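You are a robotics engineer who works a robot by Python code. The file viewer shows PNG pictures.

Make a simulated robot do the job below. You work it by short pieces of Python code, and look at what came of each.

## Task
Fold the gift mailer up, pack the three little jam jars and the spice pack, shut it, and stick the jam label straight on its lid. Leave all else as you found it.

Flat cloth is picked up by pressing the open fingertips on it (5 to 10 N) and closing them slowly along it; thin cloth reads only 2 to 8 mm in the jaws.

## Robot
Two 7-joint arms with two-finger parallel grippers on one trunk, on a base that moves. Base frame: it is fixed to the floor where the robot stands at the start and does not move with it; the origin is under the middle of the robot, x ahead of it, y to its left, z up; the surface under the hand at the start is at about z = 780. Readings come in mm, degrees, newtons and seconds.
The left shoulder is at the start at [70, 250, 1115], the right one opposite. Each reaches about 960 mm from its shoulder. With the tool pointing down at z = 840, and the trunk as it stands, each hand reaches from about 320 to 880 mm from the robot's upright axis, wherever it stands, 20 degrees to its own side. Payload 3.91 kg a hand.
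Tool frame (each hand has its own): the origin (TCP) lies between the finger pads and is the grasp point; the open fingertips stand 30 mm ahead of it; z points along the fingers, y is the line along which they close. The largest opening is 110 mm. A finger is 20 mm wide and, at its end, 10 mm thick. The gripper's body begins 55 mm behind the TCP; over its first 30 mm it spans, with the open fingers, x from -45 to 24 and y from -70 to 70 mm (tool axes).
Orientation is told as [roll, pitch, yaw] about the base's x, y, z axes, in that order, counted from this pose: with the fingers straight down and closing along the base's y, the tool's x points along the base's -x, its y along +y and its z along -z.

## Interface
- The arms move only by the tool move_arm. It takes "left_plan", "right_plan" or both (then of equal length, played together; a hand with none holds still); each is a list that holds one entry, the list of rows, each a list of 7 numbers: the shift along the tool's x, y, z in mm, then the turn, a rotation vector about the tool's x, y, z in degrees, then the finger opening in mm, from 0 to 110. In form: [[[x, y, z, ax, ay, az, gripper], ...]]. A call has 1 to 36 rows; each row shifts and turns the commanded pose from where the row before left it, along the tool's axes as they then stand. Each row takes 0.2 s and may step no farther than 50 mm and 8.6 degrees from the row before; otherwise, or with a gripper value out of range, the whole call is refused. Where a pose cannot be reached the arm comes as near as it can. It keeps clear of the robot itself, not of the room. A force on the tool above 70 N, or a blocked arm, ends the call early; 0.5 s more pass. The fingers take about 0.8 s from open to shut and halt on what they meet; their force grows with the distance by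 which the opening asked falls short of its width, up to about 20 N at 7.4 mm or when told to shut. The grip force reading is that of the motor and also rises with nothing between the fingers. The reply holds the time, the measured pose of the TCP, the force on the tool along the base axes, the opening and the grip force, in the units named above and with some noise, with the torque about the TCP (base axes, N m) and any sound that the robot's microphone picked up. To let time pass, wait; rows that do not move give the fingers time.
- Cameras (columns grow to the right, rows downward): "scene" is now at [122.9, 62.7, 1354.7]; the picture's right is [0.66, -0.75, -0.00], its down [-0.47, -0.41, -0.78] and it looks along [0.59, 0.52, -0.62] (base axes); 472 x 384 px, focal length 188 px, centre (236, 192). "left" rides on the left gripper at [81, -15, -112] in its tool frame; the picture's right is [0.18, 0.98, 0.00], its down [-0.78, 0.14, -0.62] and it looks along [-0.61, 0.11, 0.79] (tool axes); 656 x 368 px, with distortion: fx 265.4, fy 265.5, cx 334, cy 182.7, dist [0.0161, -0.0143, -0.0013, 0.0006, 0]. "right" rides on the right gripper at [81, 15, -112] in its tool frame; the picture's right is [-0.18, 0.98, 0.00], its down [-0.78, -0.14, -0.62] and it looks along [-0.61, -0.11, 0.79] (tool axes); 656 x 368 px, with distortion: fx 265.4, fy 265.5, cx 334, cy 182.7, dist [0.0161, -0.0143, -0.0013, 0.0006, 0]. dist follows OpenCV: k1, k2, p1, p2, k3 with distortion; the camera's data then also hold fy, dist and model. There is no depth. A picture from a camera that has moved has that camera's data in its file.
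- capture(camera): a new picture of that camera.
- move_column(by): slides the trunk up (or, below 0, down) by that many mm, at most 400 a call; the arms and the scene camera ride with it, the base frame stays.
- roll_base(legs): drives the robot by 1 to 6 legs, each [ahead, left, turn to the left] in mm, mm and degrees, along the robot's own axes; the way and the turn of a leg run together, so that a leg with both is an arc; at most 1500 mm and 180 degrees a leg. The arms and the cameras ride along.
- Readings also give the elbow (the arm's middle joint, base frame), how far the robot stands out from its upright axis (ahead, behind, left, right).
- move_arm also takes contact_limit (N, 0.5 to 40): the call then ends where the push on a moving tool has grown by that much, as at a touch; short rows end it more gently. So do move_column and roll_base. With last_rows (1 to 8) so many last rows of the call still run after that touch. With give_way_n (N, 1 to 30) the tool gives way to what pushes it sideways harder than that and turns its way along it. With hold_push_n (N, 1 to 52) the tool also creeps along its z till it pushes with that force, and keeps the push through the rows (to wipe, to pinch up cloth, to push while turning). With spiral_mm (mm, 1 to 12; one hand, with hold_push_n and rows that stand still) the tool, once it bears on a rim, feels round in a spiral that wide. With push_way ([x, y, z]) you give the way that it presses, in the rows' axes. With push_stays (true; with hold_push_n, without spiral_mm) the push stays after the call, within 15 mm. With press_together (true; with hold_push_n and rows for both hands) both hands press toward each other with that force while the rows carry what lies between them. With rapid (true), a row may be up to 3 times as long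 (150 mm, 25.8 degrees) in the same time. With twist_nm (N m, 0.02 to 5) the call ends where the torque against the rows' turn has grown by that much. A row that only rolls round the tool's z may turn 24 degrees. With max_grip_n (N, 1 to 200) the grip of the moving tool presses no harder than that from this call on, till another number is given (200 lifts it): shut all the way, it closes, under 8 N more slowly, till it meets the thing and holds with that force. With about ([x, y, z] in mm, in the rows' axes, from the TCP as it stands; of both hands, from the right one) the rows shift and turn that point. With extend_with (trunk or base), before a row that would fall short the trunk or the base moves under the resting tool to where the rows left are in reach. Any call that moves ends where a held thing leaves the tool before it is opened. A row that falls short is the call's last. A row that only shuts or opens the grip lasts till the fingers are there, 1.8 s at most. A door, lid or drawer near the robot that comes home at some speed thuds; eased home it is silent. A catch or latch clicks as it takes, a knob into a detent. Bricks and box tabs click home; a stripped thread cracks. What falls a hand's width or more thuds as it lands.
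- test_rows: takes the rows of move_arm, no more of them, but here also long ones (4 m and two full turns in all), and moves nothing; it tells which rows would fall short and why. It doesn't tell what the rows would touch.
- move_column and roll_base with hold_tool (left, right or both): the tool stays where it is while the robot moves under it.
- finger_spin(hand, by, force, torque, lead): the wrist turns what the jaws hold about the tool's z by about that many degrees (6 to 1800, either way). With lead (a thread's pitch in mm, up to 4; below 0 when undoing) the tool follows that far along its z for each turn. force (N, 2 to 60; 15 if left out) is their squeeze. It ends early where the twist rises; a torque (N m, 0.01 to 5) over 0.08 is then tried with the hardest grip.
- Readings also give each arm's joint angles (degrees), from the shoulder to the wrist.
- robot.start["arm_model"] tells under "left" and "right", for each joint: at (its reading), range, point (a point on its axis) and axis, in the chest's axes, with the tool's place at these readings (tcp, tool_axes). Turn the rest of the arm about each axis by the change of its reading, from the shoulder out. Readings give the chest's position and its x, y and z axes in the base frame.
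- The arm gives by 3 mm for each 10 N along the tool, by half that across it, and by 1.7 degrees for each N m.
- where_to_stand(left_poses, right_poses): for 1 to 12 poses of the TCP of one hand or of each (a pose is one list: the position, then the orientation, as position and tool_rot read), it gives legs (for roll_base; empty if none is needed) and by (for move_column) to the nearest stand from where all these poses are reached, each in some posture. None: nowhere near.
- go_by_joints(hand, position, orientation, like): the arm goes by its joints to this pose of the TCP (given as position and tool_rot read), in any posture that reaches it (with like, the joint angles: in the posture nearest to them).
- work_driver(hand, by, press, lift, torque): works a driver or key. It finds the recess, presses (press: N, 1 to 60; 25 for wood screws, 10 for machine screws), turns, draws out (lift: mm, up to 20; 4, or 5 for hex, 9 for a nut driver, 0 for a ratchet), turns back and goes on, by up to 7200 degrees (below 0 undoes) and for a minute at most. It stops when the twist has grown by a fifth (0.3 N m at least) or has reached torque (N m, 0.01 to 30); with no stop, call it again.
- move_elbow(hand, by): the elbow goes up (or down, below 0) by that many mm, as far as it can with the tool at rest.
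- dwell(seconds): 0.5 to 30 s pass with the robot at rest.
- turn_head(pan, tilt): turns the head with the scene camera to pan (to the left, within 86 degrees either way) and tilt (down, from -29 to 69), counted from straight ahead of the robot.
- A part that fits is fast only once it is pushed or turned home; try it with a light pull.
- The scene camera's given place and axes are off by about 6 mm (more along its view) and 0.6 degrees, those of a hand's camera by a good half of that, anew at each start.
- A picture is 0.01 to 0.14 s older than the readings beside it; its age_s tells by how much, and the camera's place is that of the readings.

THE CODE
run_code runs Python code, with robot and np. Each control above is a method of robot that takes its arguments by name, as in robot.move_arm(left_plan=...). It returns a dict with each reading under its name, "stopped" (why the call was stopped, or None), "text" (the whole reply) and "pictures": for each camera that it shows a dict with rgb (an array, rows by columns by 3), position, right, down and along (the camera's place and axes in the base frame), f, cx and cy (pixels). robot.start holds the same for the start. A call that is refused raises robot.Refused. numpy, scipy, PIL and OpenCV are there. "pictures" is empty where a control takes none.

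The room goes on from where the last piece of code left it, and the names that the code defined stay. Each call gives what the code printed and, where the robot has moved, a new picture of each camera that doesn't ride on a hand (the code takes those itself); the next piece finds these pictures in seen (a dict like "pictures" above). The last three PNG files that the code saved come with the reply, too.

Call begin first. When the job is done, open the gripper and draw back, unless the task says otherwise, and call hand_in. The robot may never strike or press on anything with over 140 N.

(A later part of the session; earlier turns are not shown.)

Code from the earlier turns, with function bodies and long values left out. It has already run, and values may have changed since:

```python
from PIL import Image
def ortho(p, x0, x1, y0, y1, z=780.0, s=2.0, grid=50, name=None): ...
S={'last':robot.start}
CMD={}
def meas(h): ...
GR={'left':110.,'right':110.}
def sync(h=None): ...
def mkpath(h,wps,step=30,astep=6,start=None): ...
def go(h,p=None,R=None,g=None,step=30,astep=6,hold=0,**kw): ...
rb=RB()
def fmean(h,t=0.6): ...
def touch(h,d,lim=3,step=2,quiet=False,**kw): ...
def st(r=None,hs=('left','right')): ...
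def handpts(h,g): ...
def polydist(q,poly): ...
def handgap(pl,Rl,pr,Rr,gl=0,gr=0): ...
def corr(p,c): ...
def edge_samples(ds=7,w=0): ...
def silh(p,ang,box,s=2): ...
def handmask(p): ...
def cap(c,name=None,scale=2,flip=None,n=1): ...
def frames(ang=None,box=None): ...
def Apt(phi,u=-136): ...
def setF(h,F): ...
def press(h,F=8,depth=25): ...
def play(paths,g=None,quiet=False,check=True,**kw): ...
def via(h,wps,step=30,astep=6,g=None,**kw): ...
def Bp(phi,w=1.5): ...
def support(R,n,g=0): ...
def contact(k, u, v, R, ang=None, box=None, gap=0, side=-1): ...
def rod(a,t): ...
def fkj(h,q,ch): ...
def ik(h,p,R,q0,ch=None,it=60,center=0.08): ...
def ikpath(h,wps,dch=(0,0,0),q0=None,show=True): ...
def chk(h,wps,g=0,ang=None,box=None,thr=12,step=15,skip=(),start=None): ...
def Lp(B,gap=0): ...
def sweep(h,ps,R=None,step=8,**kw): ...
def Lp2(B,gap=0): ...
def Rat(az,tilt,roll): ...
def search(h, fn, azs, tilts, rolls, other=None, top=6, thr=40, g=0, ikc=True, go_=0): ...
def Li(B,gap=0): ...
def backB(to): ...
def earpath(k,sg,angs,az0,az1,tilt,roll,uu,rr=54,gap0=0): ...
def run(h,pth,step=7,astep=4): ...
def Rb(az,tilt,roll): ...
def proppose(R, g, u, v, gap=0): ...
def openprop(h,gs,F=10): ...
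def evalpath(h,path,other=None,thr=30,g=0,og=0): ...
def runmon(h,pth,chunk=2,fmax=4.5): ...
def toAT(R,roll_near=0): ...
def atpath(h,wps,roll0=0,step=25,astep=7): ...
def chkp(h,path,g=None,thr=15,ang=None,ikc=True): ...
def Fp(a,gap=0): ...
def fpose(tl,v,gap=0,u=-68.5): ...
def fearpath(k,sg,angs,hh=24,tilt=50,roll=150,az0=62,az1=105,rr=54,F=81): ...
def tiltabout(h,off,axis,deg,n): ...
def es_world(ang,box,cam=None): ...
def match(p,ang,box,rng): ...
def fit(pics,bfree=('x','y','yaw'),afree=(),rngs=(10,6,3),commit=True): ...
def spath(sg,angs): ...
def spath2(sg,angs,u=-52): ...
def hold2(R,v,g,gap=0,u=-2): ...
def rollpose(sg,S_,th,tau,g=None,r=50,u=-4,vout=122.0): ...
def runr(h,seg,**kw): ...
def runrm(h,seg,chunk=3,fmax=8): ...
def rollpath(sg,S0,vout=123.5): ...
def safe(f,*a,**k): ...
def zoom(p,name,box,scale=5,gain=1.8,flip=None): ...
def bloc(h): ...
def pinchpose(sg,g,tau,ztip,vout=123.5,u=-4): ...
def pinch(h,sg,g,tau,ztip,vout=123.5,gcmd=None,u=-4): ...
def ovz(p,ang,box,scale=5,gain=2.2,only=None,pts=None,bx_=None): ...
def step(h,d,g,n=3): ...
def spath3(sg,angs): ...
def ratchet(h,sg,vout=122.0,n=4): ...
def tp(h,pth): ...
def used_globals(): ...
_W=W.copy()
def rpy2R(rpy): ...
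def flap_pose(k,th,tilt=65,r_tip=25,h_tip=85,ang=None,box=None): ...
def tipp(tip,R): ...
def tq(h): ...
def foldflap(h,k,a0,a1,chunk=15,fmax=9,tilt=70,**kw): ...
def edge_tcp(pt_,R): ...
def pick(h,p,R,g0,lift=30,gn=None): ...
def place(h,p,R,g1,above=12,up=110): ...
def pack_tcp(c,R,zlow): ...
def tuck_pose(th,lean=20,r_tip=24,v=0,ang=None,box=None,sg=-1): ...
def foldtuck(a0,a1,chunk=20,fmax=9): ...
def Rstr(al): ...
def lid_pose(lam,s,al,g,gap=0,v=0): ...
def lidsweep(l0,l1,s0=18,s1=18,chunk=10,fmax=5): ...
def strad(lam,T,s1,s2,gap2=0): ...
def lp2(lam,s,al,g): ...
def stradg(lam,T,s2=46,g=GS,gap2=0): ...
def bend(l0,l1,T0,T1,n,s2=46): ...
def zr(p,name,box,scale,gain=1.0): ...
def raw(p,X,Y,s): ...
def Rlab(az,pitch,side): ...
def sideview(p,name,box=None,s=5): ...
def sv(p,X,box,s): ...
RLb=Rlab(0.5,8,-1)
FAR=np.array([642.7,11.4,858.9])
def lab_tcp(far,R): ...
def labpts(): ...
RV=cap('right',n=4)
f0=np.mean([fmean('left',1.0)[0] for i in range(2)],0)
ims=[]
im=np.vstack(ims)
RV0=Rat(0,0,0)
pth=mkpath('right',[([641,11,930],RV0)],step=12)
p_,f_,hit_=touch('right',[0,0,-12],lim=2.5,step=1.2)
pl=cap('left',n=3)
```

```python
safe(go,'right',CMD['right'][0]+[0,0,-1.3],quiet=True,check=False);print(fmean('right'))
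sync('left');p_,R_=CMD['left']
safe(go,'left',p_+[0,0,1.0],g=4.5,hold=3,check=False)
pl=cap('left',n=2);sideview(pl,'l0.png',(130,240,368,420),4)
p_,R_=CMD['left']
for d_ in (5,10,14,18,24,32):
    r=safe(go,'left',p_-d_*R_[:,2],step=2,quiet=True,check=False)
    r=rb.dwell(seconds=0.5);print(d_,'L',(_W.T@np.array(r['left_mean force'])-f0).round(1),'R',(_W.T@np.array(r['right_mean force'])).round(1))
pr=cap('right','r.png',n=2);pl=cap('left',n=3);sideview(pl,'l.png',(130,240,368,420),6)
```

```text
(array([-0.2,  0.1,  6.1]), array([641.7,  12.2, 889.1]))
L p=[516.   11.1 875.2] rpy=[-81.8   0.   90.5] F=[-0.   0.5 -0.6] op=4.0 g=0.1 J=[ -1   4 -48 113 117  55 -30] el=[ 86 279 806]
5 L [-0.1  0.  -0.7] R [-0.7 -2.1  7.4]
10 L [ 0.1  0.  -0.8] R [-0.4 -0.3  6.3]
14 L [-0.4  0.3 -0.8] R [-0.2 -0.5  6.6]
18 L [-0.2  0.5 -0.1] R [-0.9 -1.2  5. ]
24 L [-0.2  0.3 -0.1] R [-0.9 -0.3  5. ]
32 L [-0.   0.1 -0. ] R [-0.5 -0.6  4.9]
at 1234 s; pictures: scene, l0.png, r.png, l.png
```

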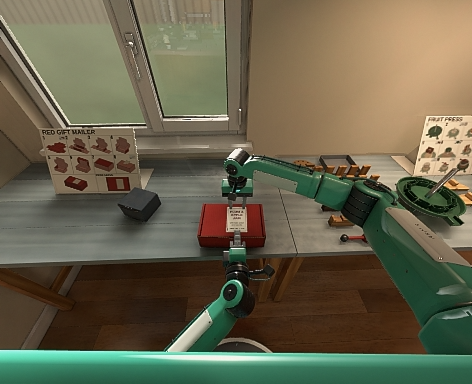

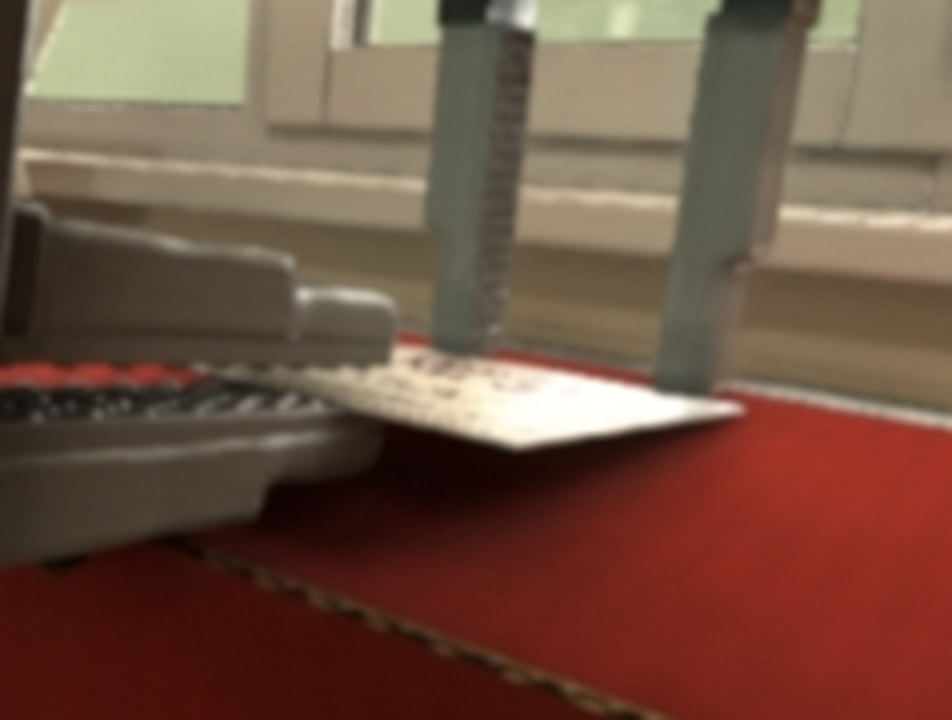

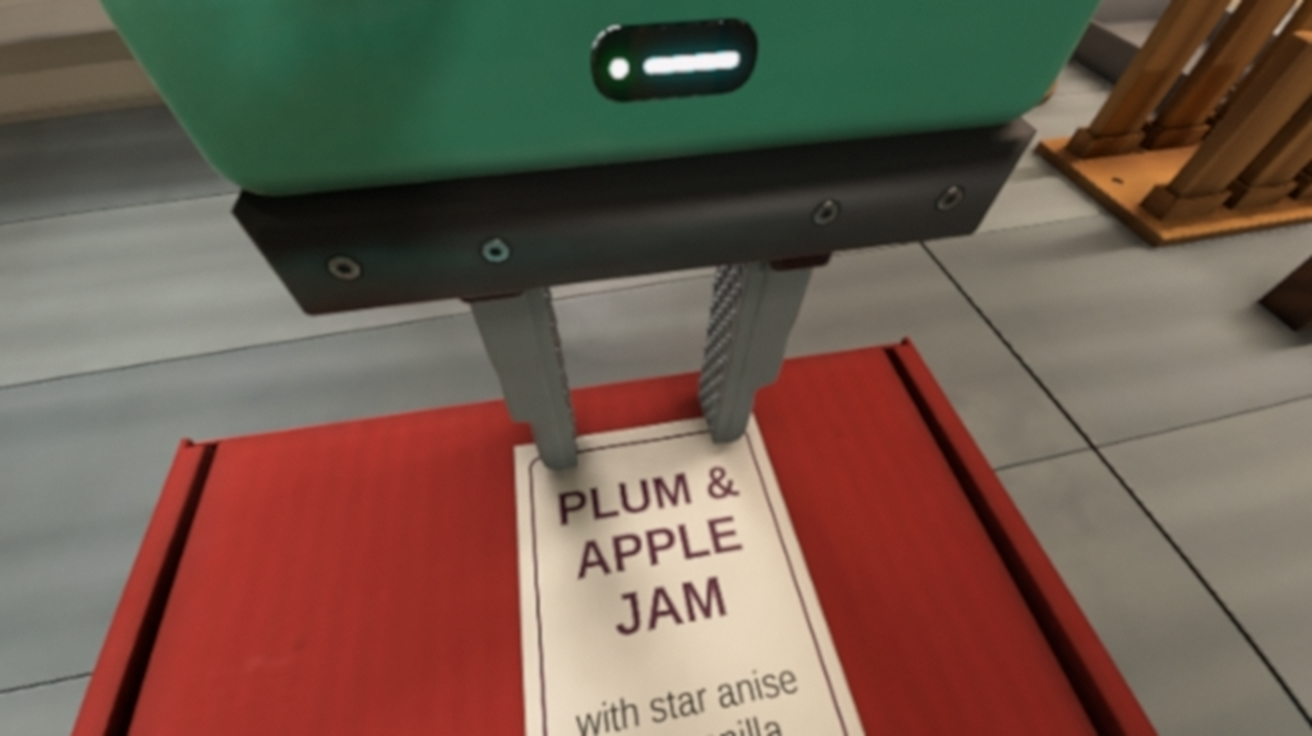

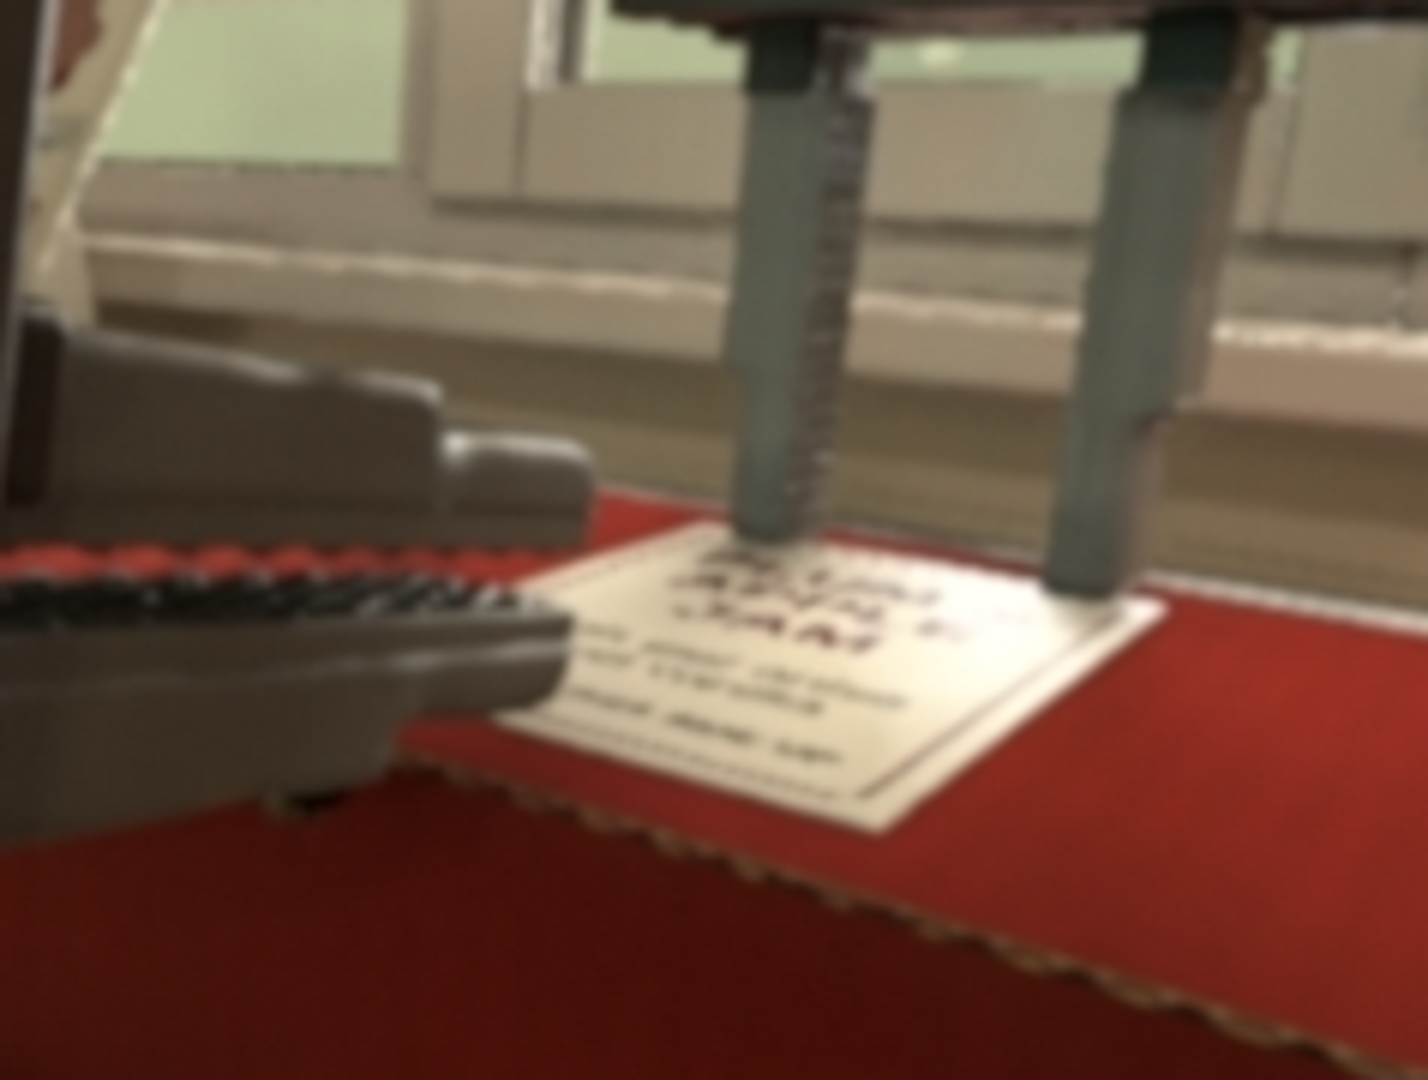

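```python
sync('left');p_,R_=CMD['left']
safe(via,'left',[(p_+[-20,20,30],None),([470,220,930],Rlab(-35,20,-1))],step=18,g=40)
def dab(x,y,g,F=9,t=1.5):
    z0=889.0-(641-x)*0.022
    go('right',[CMD['right'][0][0],CMD['right'][0][1],z0+9],RV0,step=5,quiet=True,check=False)
    sync('right')
    go('right',[x,y,z0+6],RV0,g=g,step=12,quiet=True,hold=(3 if abs(GR['right']-g)>5 else 0));sync('right')
    r=go('right',[x,y,z0-5],RV0,step=1.5,contact_limit=3,quiet=True)
    assert r['stopped']
    zc=meas('right')[0][2]-30
    go('right',CMD['right'][0]+[0,0,-F/2.6],quiet=True,check=False)
    f,p_=fmean('right',t)
    if f[2]<F-2:
        go('right',CMD['right'][0]+[0,0,-(F-f[2])/2.6],quiet=True,check=False);f,p_=fmean('right',t)
    print('dab',x,y,g,'contact z',round(zc,1),'pressed z',round(p_[2]-30,1),f.round(1))
setF('right',9)
for x in (585,610,560,540): safe(dab,x,11,42)
safe(go,'right',CMD['right'][0]+[0,0,10],step=5,quiet=True,check=False);sync('right')
safe(go,'right',[580,20,995],RV0,g=110,step=18)
RV=cap('right','r.png',n=4);a=ortho(RV,490,690,-110,180,z=857.5,s=5,grid=20,name='o.png')
```

```text
L p=[467.5 220.  930.7] rpy=[-70.4   0.1  55.1] F=[-0.1  0.5  0.6] op=40.4 g=0.1 J=[ 18  72 -56 137 163  28 -15] el=[ 135  635 1073]
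hold right F [-1.4 -3.1  8.7] p [641.4  11.8 887.3]
STOPPED: stopped in row 7 (right hand): the force on the tool changed by as much as was asked; the 
dab 585 11 42 contact z 857.3 pressed z 857.0 [-0.6 -0.7  8.3]
STOPPED: stopped in row 7 (right hand): the force on the tool changed by as much as was asked; the 
dab 610 11 42 contact z 857.4 pressed z 856.9 [-1.5 -0.8 10. ]
STOPPED: stopped in row 8 (right hand): the force on the tool changed by as much as was asked; the 
dab 560 11 42 contact z 856.2 pressed z 855.9 [-0.9 -0.8  8.2]
STOPPED: stopped in row 7 (right hand): the force on the tool changed by as much as was asked; the 
dab 540 11 42 contact z 854.9 pressed z 854.4 [-1.2 -0.2  8.6]
R p=[578.   19.2 995.2] rpy=[-0.1  0.1 -0. ] F=[0.1 0.1 0.1] op=109.7 g=0.1 J=[  77   16  -76   93   78 -101   75] el=[ 461 -328 1120]
at 1273 s; pictures: scene, r.png, o.png
```

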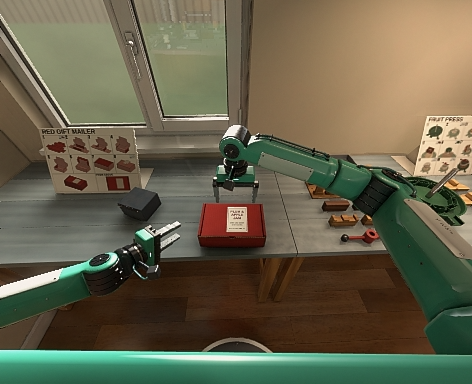

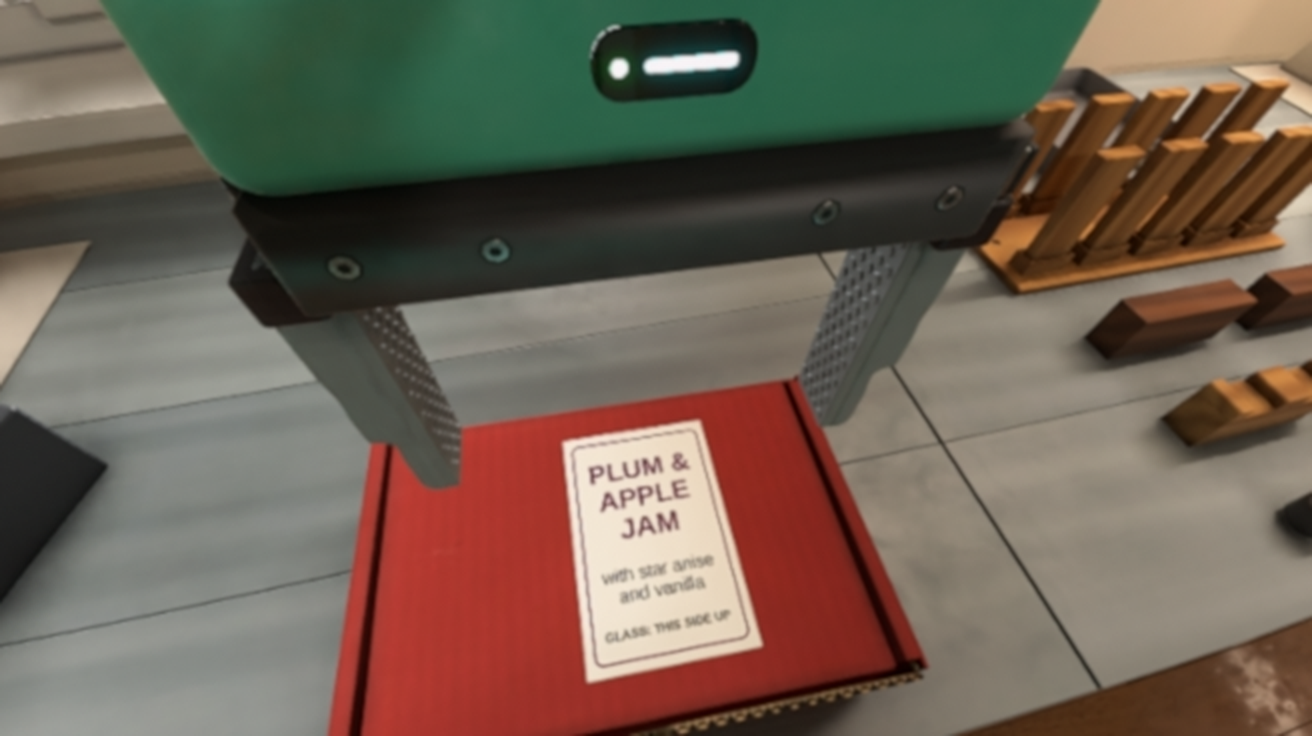

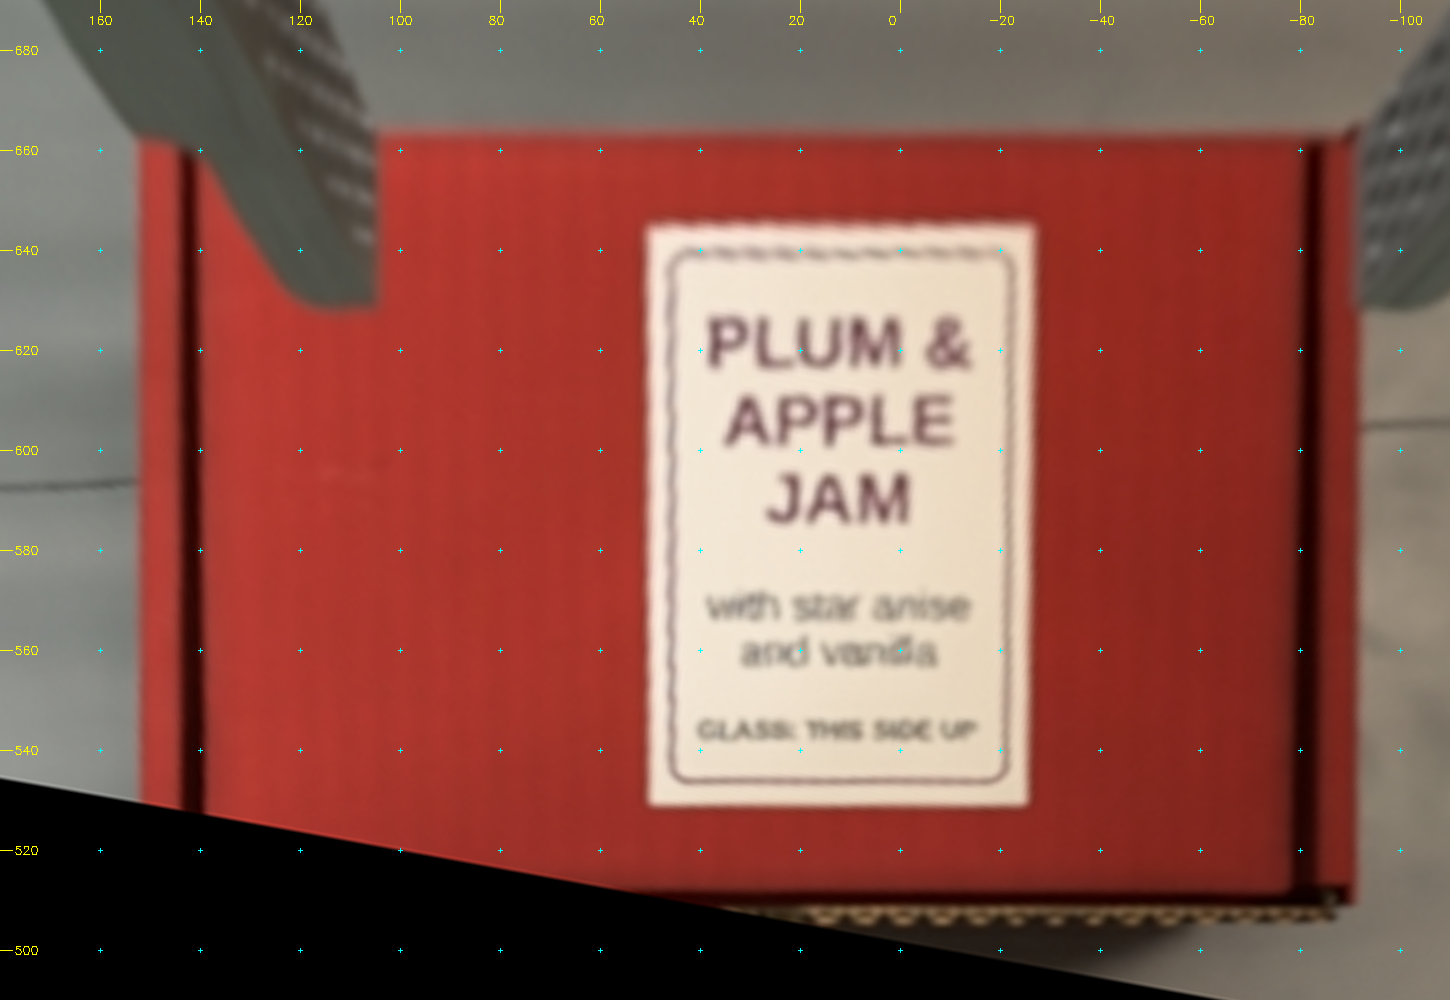

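```python
safe(go,'right',[634,12,915],RV0,g=54,step=18,quiet=True);sync('right')
for x,g_ in ((634,54),(540,54),(542,2),(565,2),(587,2),(610,2),(632,2)):
    safe(dab,x,12,g_,F=12,t=1.5)
safe(go,'right',CMD['right'][0]+[0,0,10],step=5,quiet=True,check=False);sync('right')
safe(go,'right',[570,25,1000],RV0,g=110,step=18)
RV=cap('right','r.png',n=4);a=ortho(RV,490,690,-110,180,z=857.5,s=5,grid=20,name='o.png')
```

```text
STOPPED: stopped in row 8 (right hand): the force on the tool changed by as much as was asked; the 
dab 634 12 54 contact z 857.8 pressed z 857.4 [-0.9  0.9 10.2]
STOPPED: stopped in row 8 (right hand): the force on the tool changed by as much as was asked; the 
dab 540 12 54 contact z 856.0 pressed z 853.0 [-1.7 -1.1 10.6]
STOPPED: stopped in row 7 (right hand): the force on the tool changed by as much as was asked; the 
dab 542 12 2 contact z 853.7 pressed z 853.2 [-0.9 -1.  10.6]
STOPPED: stopped in row 8 (right hand): the force on the tool changed by as much as was asked; the 
dab 565 12 2 contact z 855.7 pressed z 855.3 [-0.8 -1.2 10.3]
STOPPED: stopped in row 7 (right hand): the force on the tool changed by as much as was asked; the 
dab 587 12 2 contact z 856.9 pressed z 856.5 [-0.9 -0.8 10.1]
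STOPPED: stopped in row 6 (right hand): the force on the tool changed by as much as was asked; the 
dab 610 12 2 contact z 857.0 pressed z 856.5 [-1.7 -1.4 12.1]
STOPPED: stopped in row 6 (right hand): the force on the tool changed by as much as was asked; the 
dab 632 12 2 contact z 857.5 pressed z 857.5 [-1.6 -0.7 10.5]
R p=[570.1  24.  999.5] rpy=[-0.1 -0.1  0. ] F=[-0.4  0.3 -0.1] op=109.7 g=0.0 J=[  76   15  -75   95   77 -102   76] el=[ 461 -323 1118]
at 1326 s; pictures: scene, r.png, o.png
```

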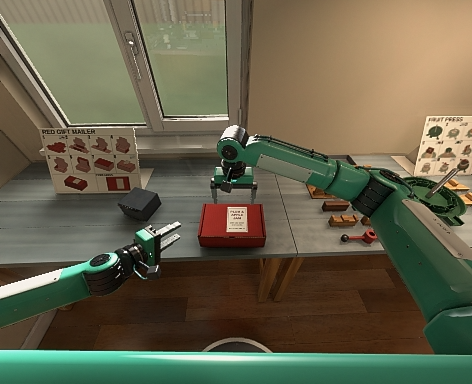

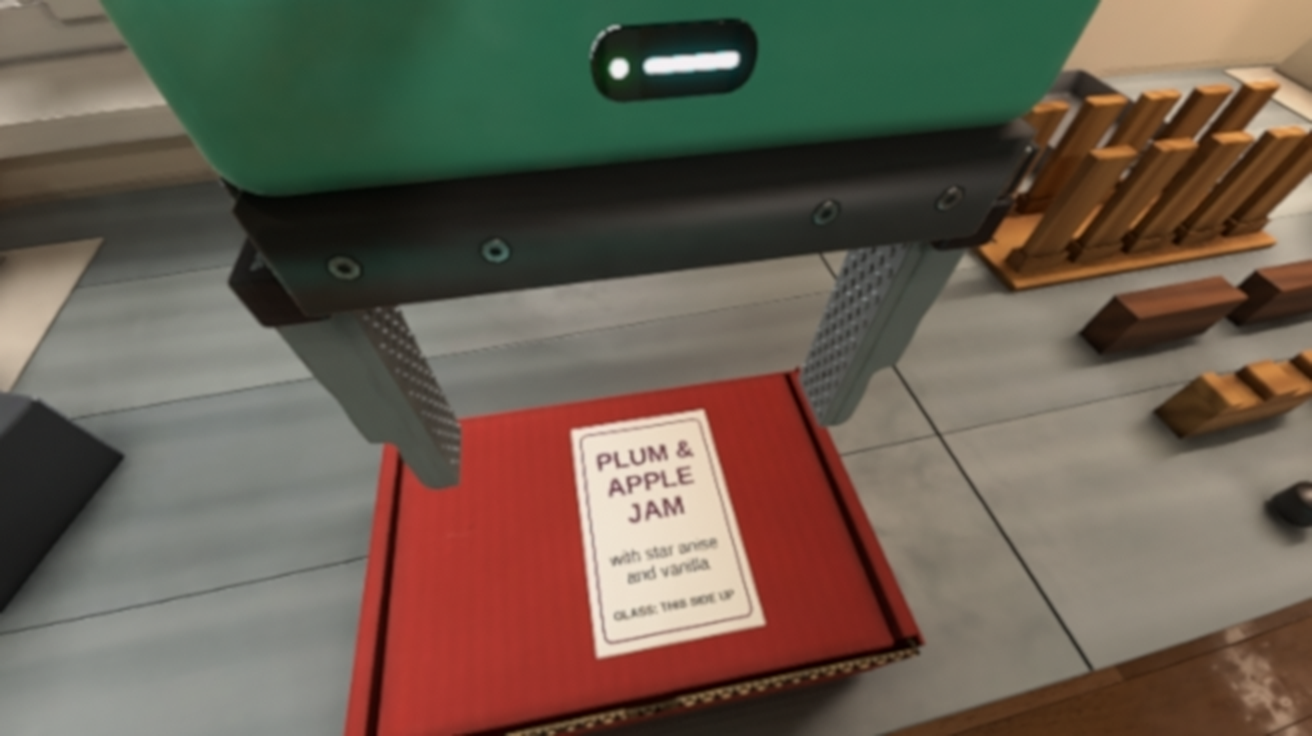

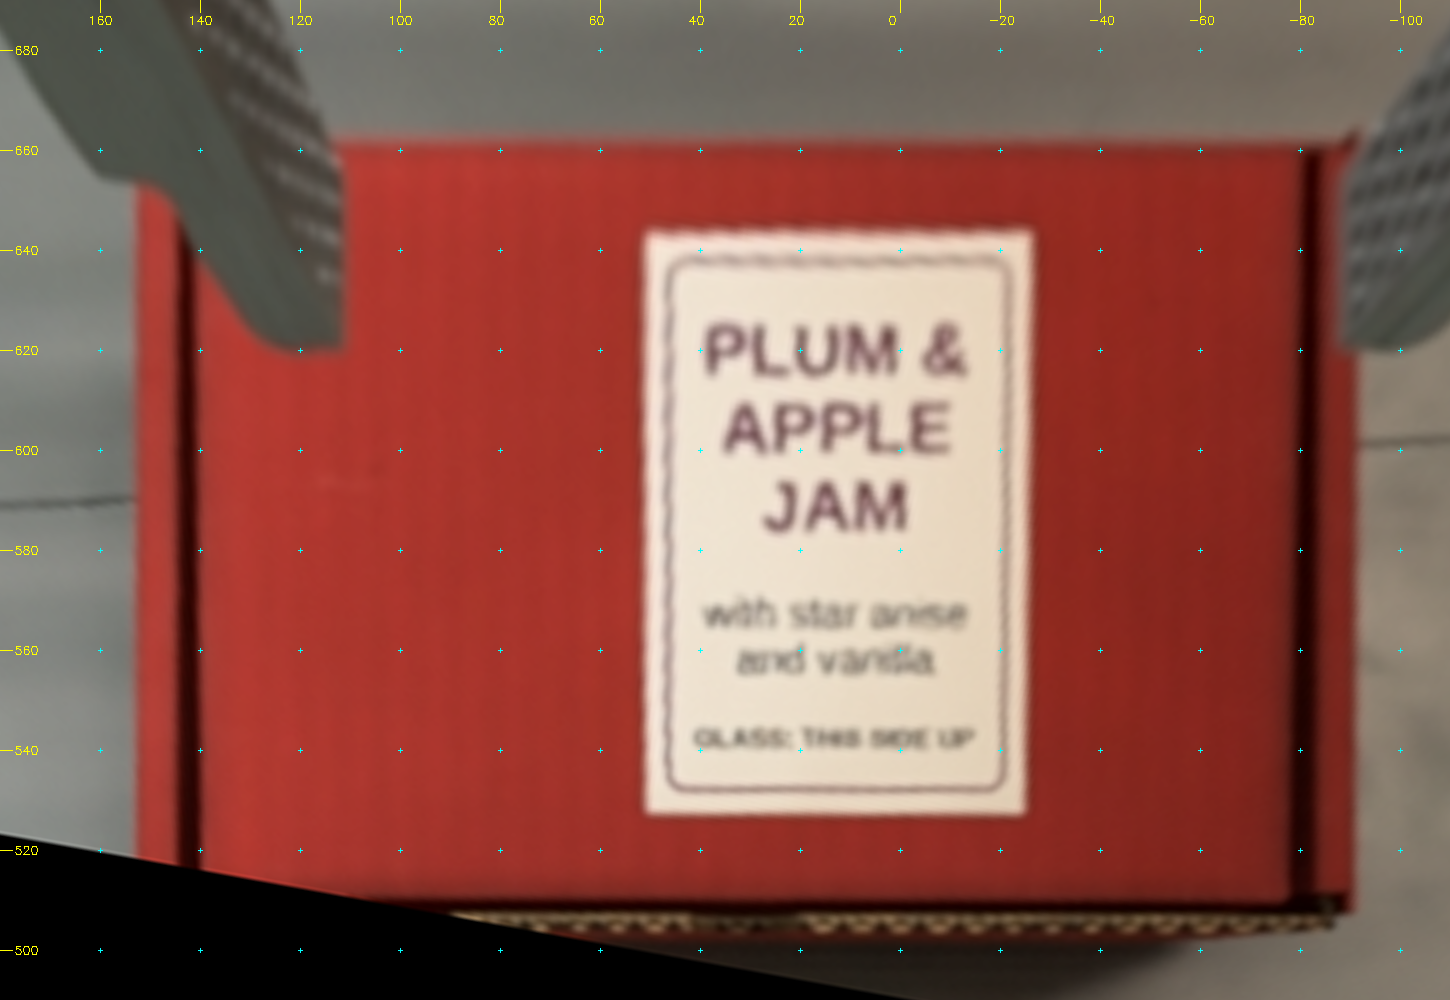

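```python
def labmeas(p):
    im=ortho(p,490,690,-110,180,z=857.0,s=5,grid=0).astype(float)
    g=im[...,1];row=lambda x:int((690-x)*5);col=lambda y:int((180-y)*5)
    def edge(prof,th):
        i=np.where(prof>th)[0];return i[0],i[-1]
    out={}
    for nm,x in (('back',630),('front',545)):
        pr_=g[row(x)-15:row(x)+15].mean(0);a,b=edge(pr_[col(70):col(-45)],120);yl,yr=70-a/5,70-b/5
        r_=im[row(x)-15:row(x)+15,:,0].mean(0);gr=-70-np.argmin(np.convolve(r_,np.ones(9)/9,'same')[col(-70):col(-88)])/5
        out[nm]=(round(yl,1),round(yr,1),'gapR',round(gr,1),'d',round((yl+yr)/2-gr,1))
    pr_=g[:,col(48):col(-20)].mean(1);a,b=edge(pr_[row(652):row(518)],125);r_=im[:,col(10):col(-60),0].mean(1)
    gf=520-np.argmin(r_[row(520):row(506.5)])/5
    out['x']=(652-a/5,652-b/5,'gapF',gf,'d',round(652-(a+b)/10-gf,1));return out
print(labmeas(RV))
safe(go,'right',[587,12,900],RV0,g=2,step=18,quiet=True);sync('right')
r=go('right',[587,12,882],RV0,step=1.5,contact_limit=2.5,quiet=True);assert r['stopped']
go('right',CMD['right'][0]+[0,0,-1.6],quiet=True,check=False);print(fmean('right',1.0))
for i in range(3):
    go('right',CMD['right'][0]+[0,2,0],step=1,quiet=True,check=False);print(fmean('right',0.8))
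safe(go,'right',CMD['right'][0]+[0,0,10],step=5,quiet=True,check=False);sync('right')
safe(go,'right',[570,25,1000],RV0,g=110,step=18,quiet=True)
RV2=cap('right','r.png',n=4);print(labmeas(RV2))
```

```text
{'back': (np.float64(51.2), np.float64(-26.4), 'gapR', np.float64(-82.0), 'd', np.float64(94.4)), 'front': (np.float64(51.2), np.float64(-25.0), 'gapR', np.float64(-80.8), 'd', np.float64(93.9)), 'x': (np.float64(644.0), np.float64(527.4), 'gapF', np.float64(508.4), 'd', np.float64(77.3))}
STOPPED: stopped in row 11 (right hand): the force on the tool changed by as much as was asked; the
(array([-0.1, -0.1,  3.9]), array([586.7,  11.3, 887.4]))
(array([-0.4, -2.3,  4. ]), array([587.4,  12.2, 886.8]))
(array([-0.4, -2. ,  4.4]), array([586.7,  14.5, 886.3]))
(array([-0.2, -2. ,  4.2]), array([587. ,  17.5, 887.7]))
{'back': (np.float64(51.0), np.float64(-26.4), 'gapR', np.float64(-82.0), 'd', np.float64(94.3)), 'front': (np.float64(50.6), np.float64(-25.2), 'gapR', np.float64(-80.6), 'd', np.float64(93.3)), 'x': (np.float64(644.0), np.float64(528.0), 'gapF', np.float64(509.2), 'd', np.float64(76.8))}
at 1338 s; pictures: scene, r.png
```

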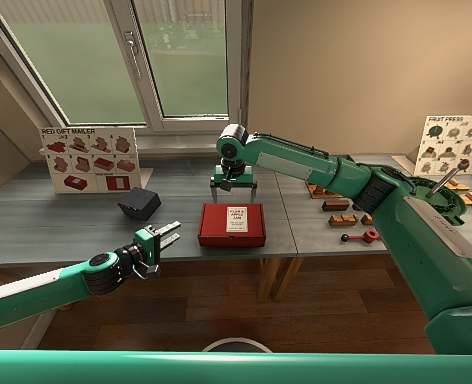

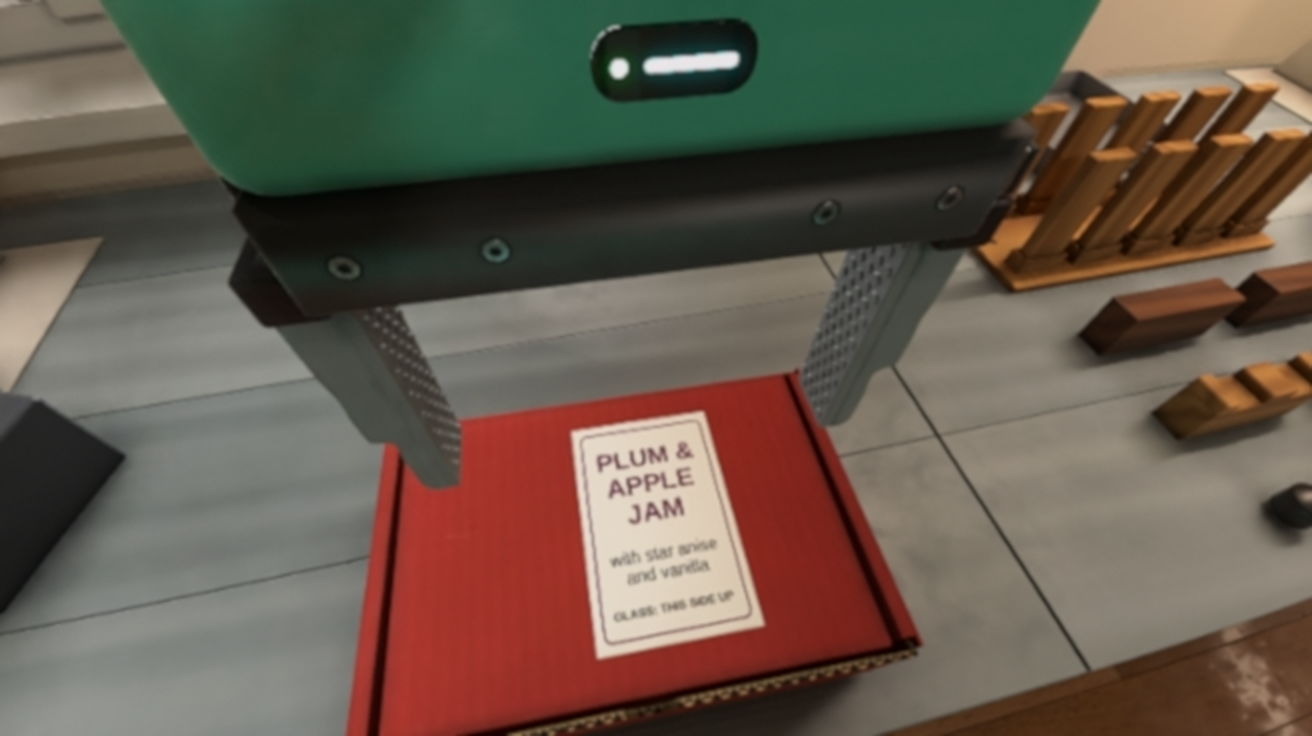

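```python
sync()
pthR=mkpath('right',[([520,-120,1000],Rat(40,20,0)),([500,-250,960],Rat(65,52,0))],step=22)
chkp('right',pthR,110,30)
pthL=mkpath('left',[([480,290,960],Rlab(-50,35,-1))],step=15)
safe(play,{'right':pthR,'left':pthL},{'right':110,'left':110})
rb.dwell(seconds=20)
pr=cap('right','r.png',n=3);pl=cap('left',n=3);sideview(pl,'l.png',(40,120,368,560),3)
ps=cap('scene','s.png',n=3,scale=3)
```

```text
chk right {'hand': 134}
   ik worst 0.0 end [ 59  79 -77 123 105 -32 -39] [ 164 -631 1157] min elbow z 1135
Short: left hand would fall short: row 5, 6 (row 5: joint 3, 5 at its end (1 is at the shoulder); short by 14.0 mm and 4.0 degrees; another posture of the arm reaches the last pose; with extend_with the robot looks for a place from which the rows are in reach)
at 1358 s; pictures: scene, r.png, l.png, s.png
```

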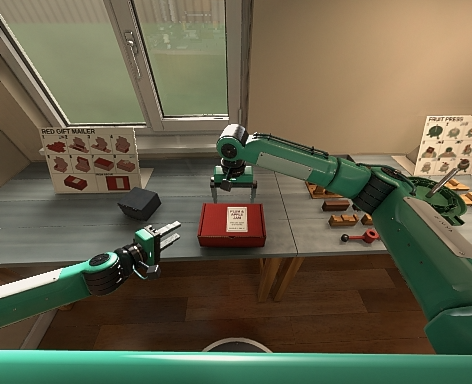

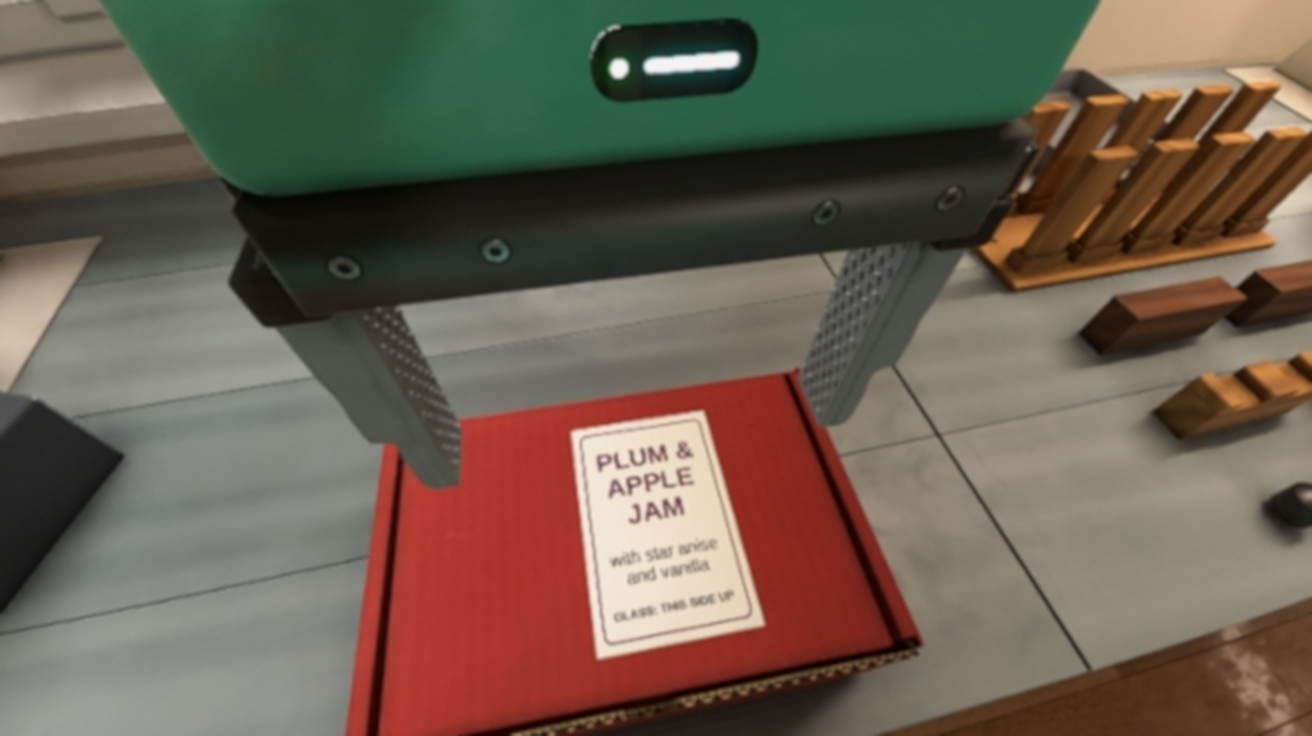

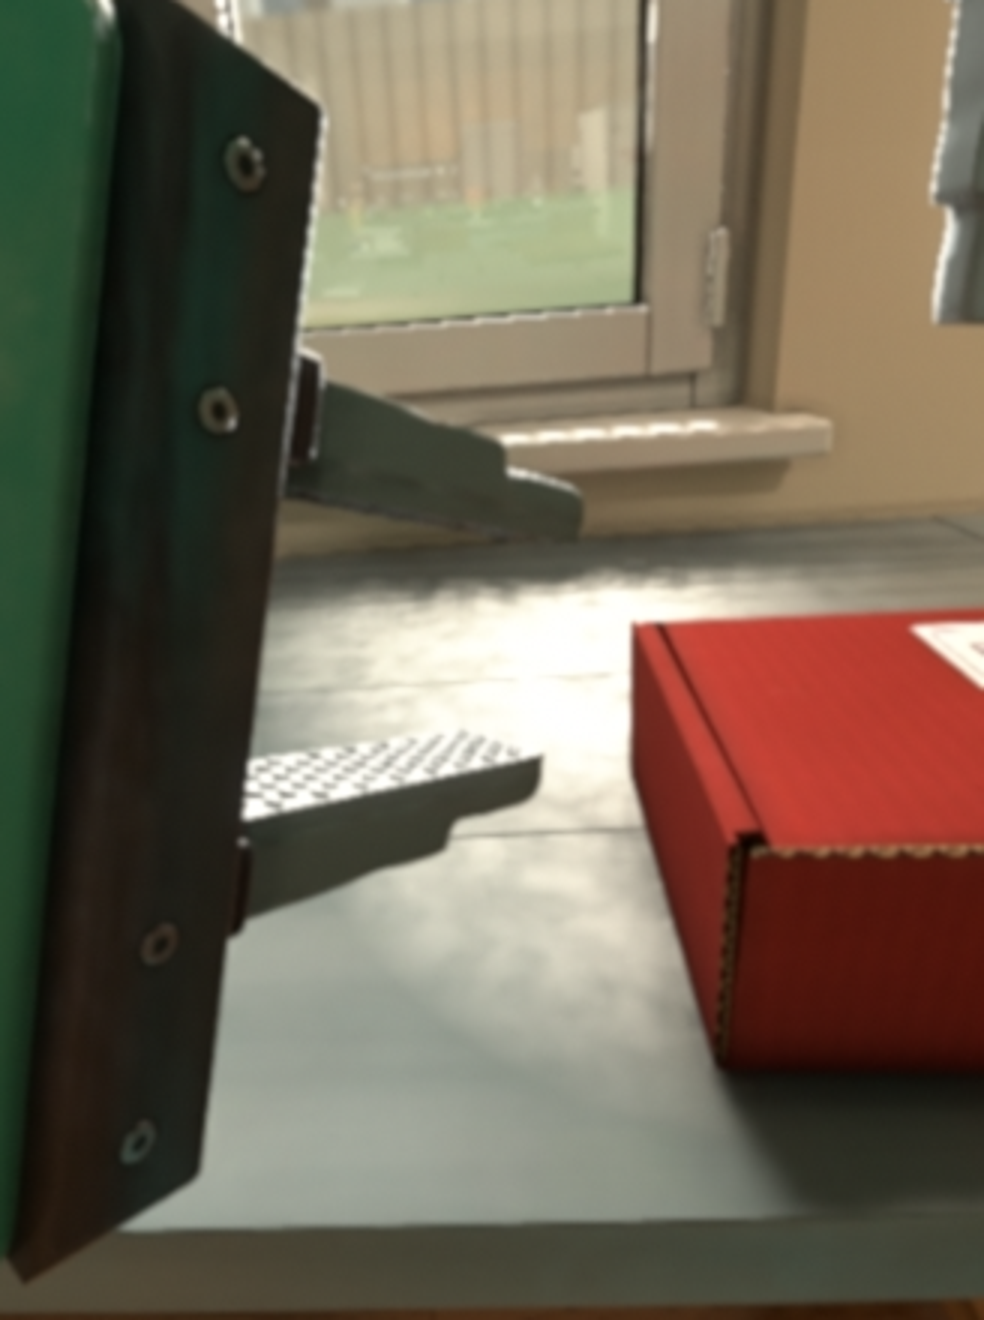

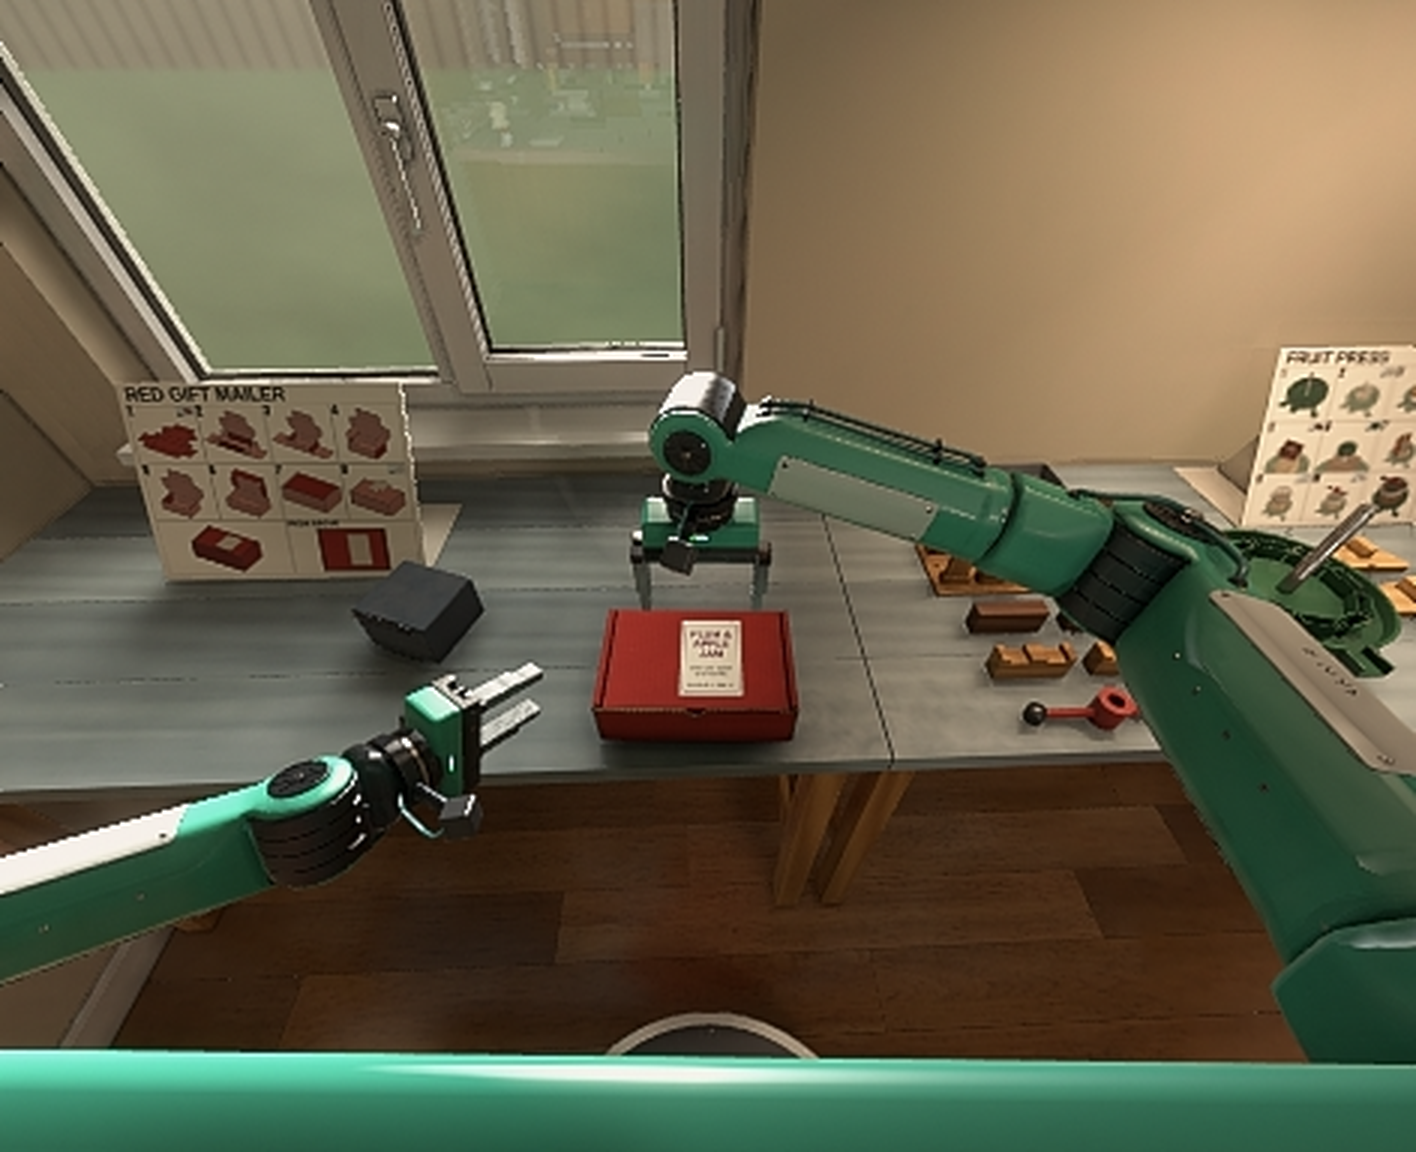

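```python
safe(play,{'right':pthR},{'right':110})
safe(go,'left',CMD['left'][0]+[10,70,0],g=110,step=15,hold=3)
rb.dwell(seconds=5)
pr=cap('right','r.png',n=3)
ps=cap('scene','s.png',n=3,scale=3);st()
```

```text
R p=[ 499.7 -249.2  958.5] rpy=[  0.3 -52.   64.7] F=[ 0.2 -0.4 -0.3] op=109.7 g=0.0 J=[ 54  78 -72 123 105 -33 -38] el=[ 163 -629 1147]
L p=[479.  290.3 931.2] rpy=[-70.1   0.2  55.2] F=[0.7 0.4 0.4] op=109.9 g=0.1 J=[ 11  82 -48 132 148  16   6] el=[ 108  657 1137]
L p=[479.  290.4 931.2] rpy=[-70.1   0.2  55.2] F=[ 0.1  0.8 -0.3] op=109.9 g=0.1 J=[ 11  82 -48 132 148  16   6] el=[ 108  657 1137]
R p=[ 499.8 -249.1  958.4] rpy=[  0.3 -52.1  64.5] F=[-0.2  0.1 -0.2] op=109.7 g=0.1 J=[ 54  78 -72 123 105 -33 -38] el=[ 165 -629 1147]
at 1370 s; pictures: scene, r.png, s.png
```

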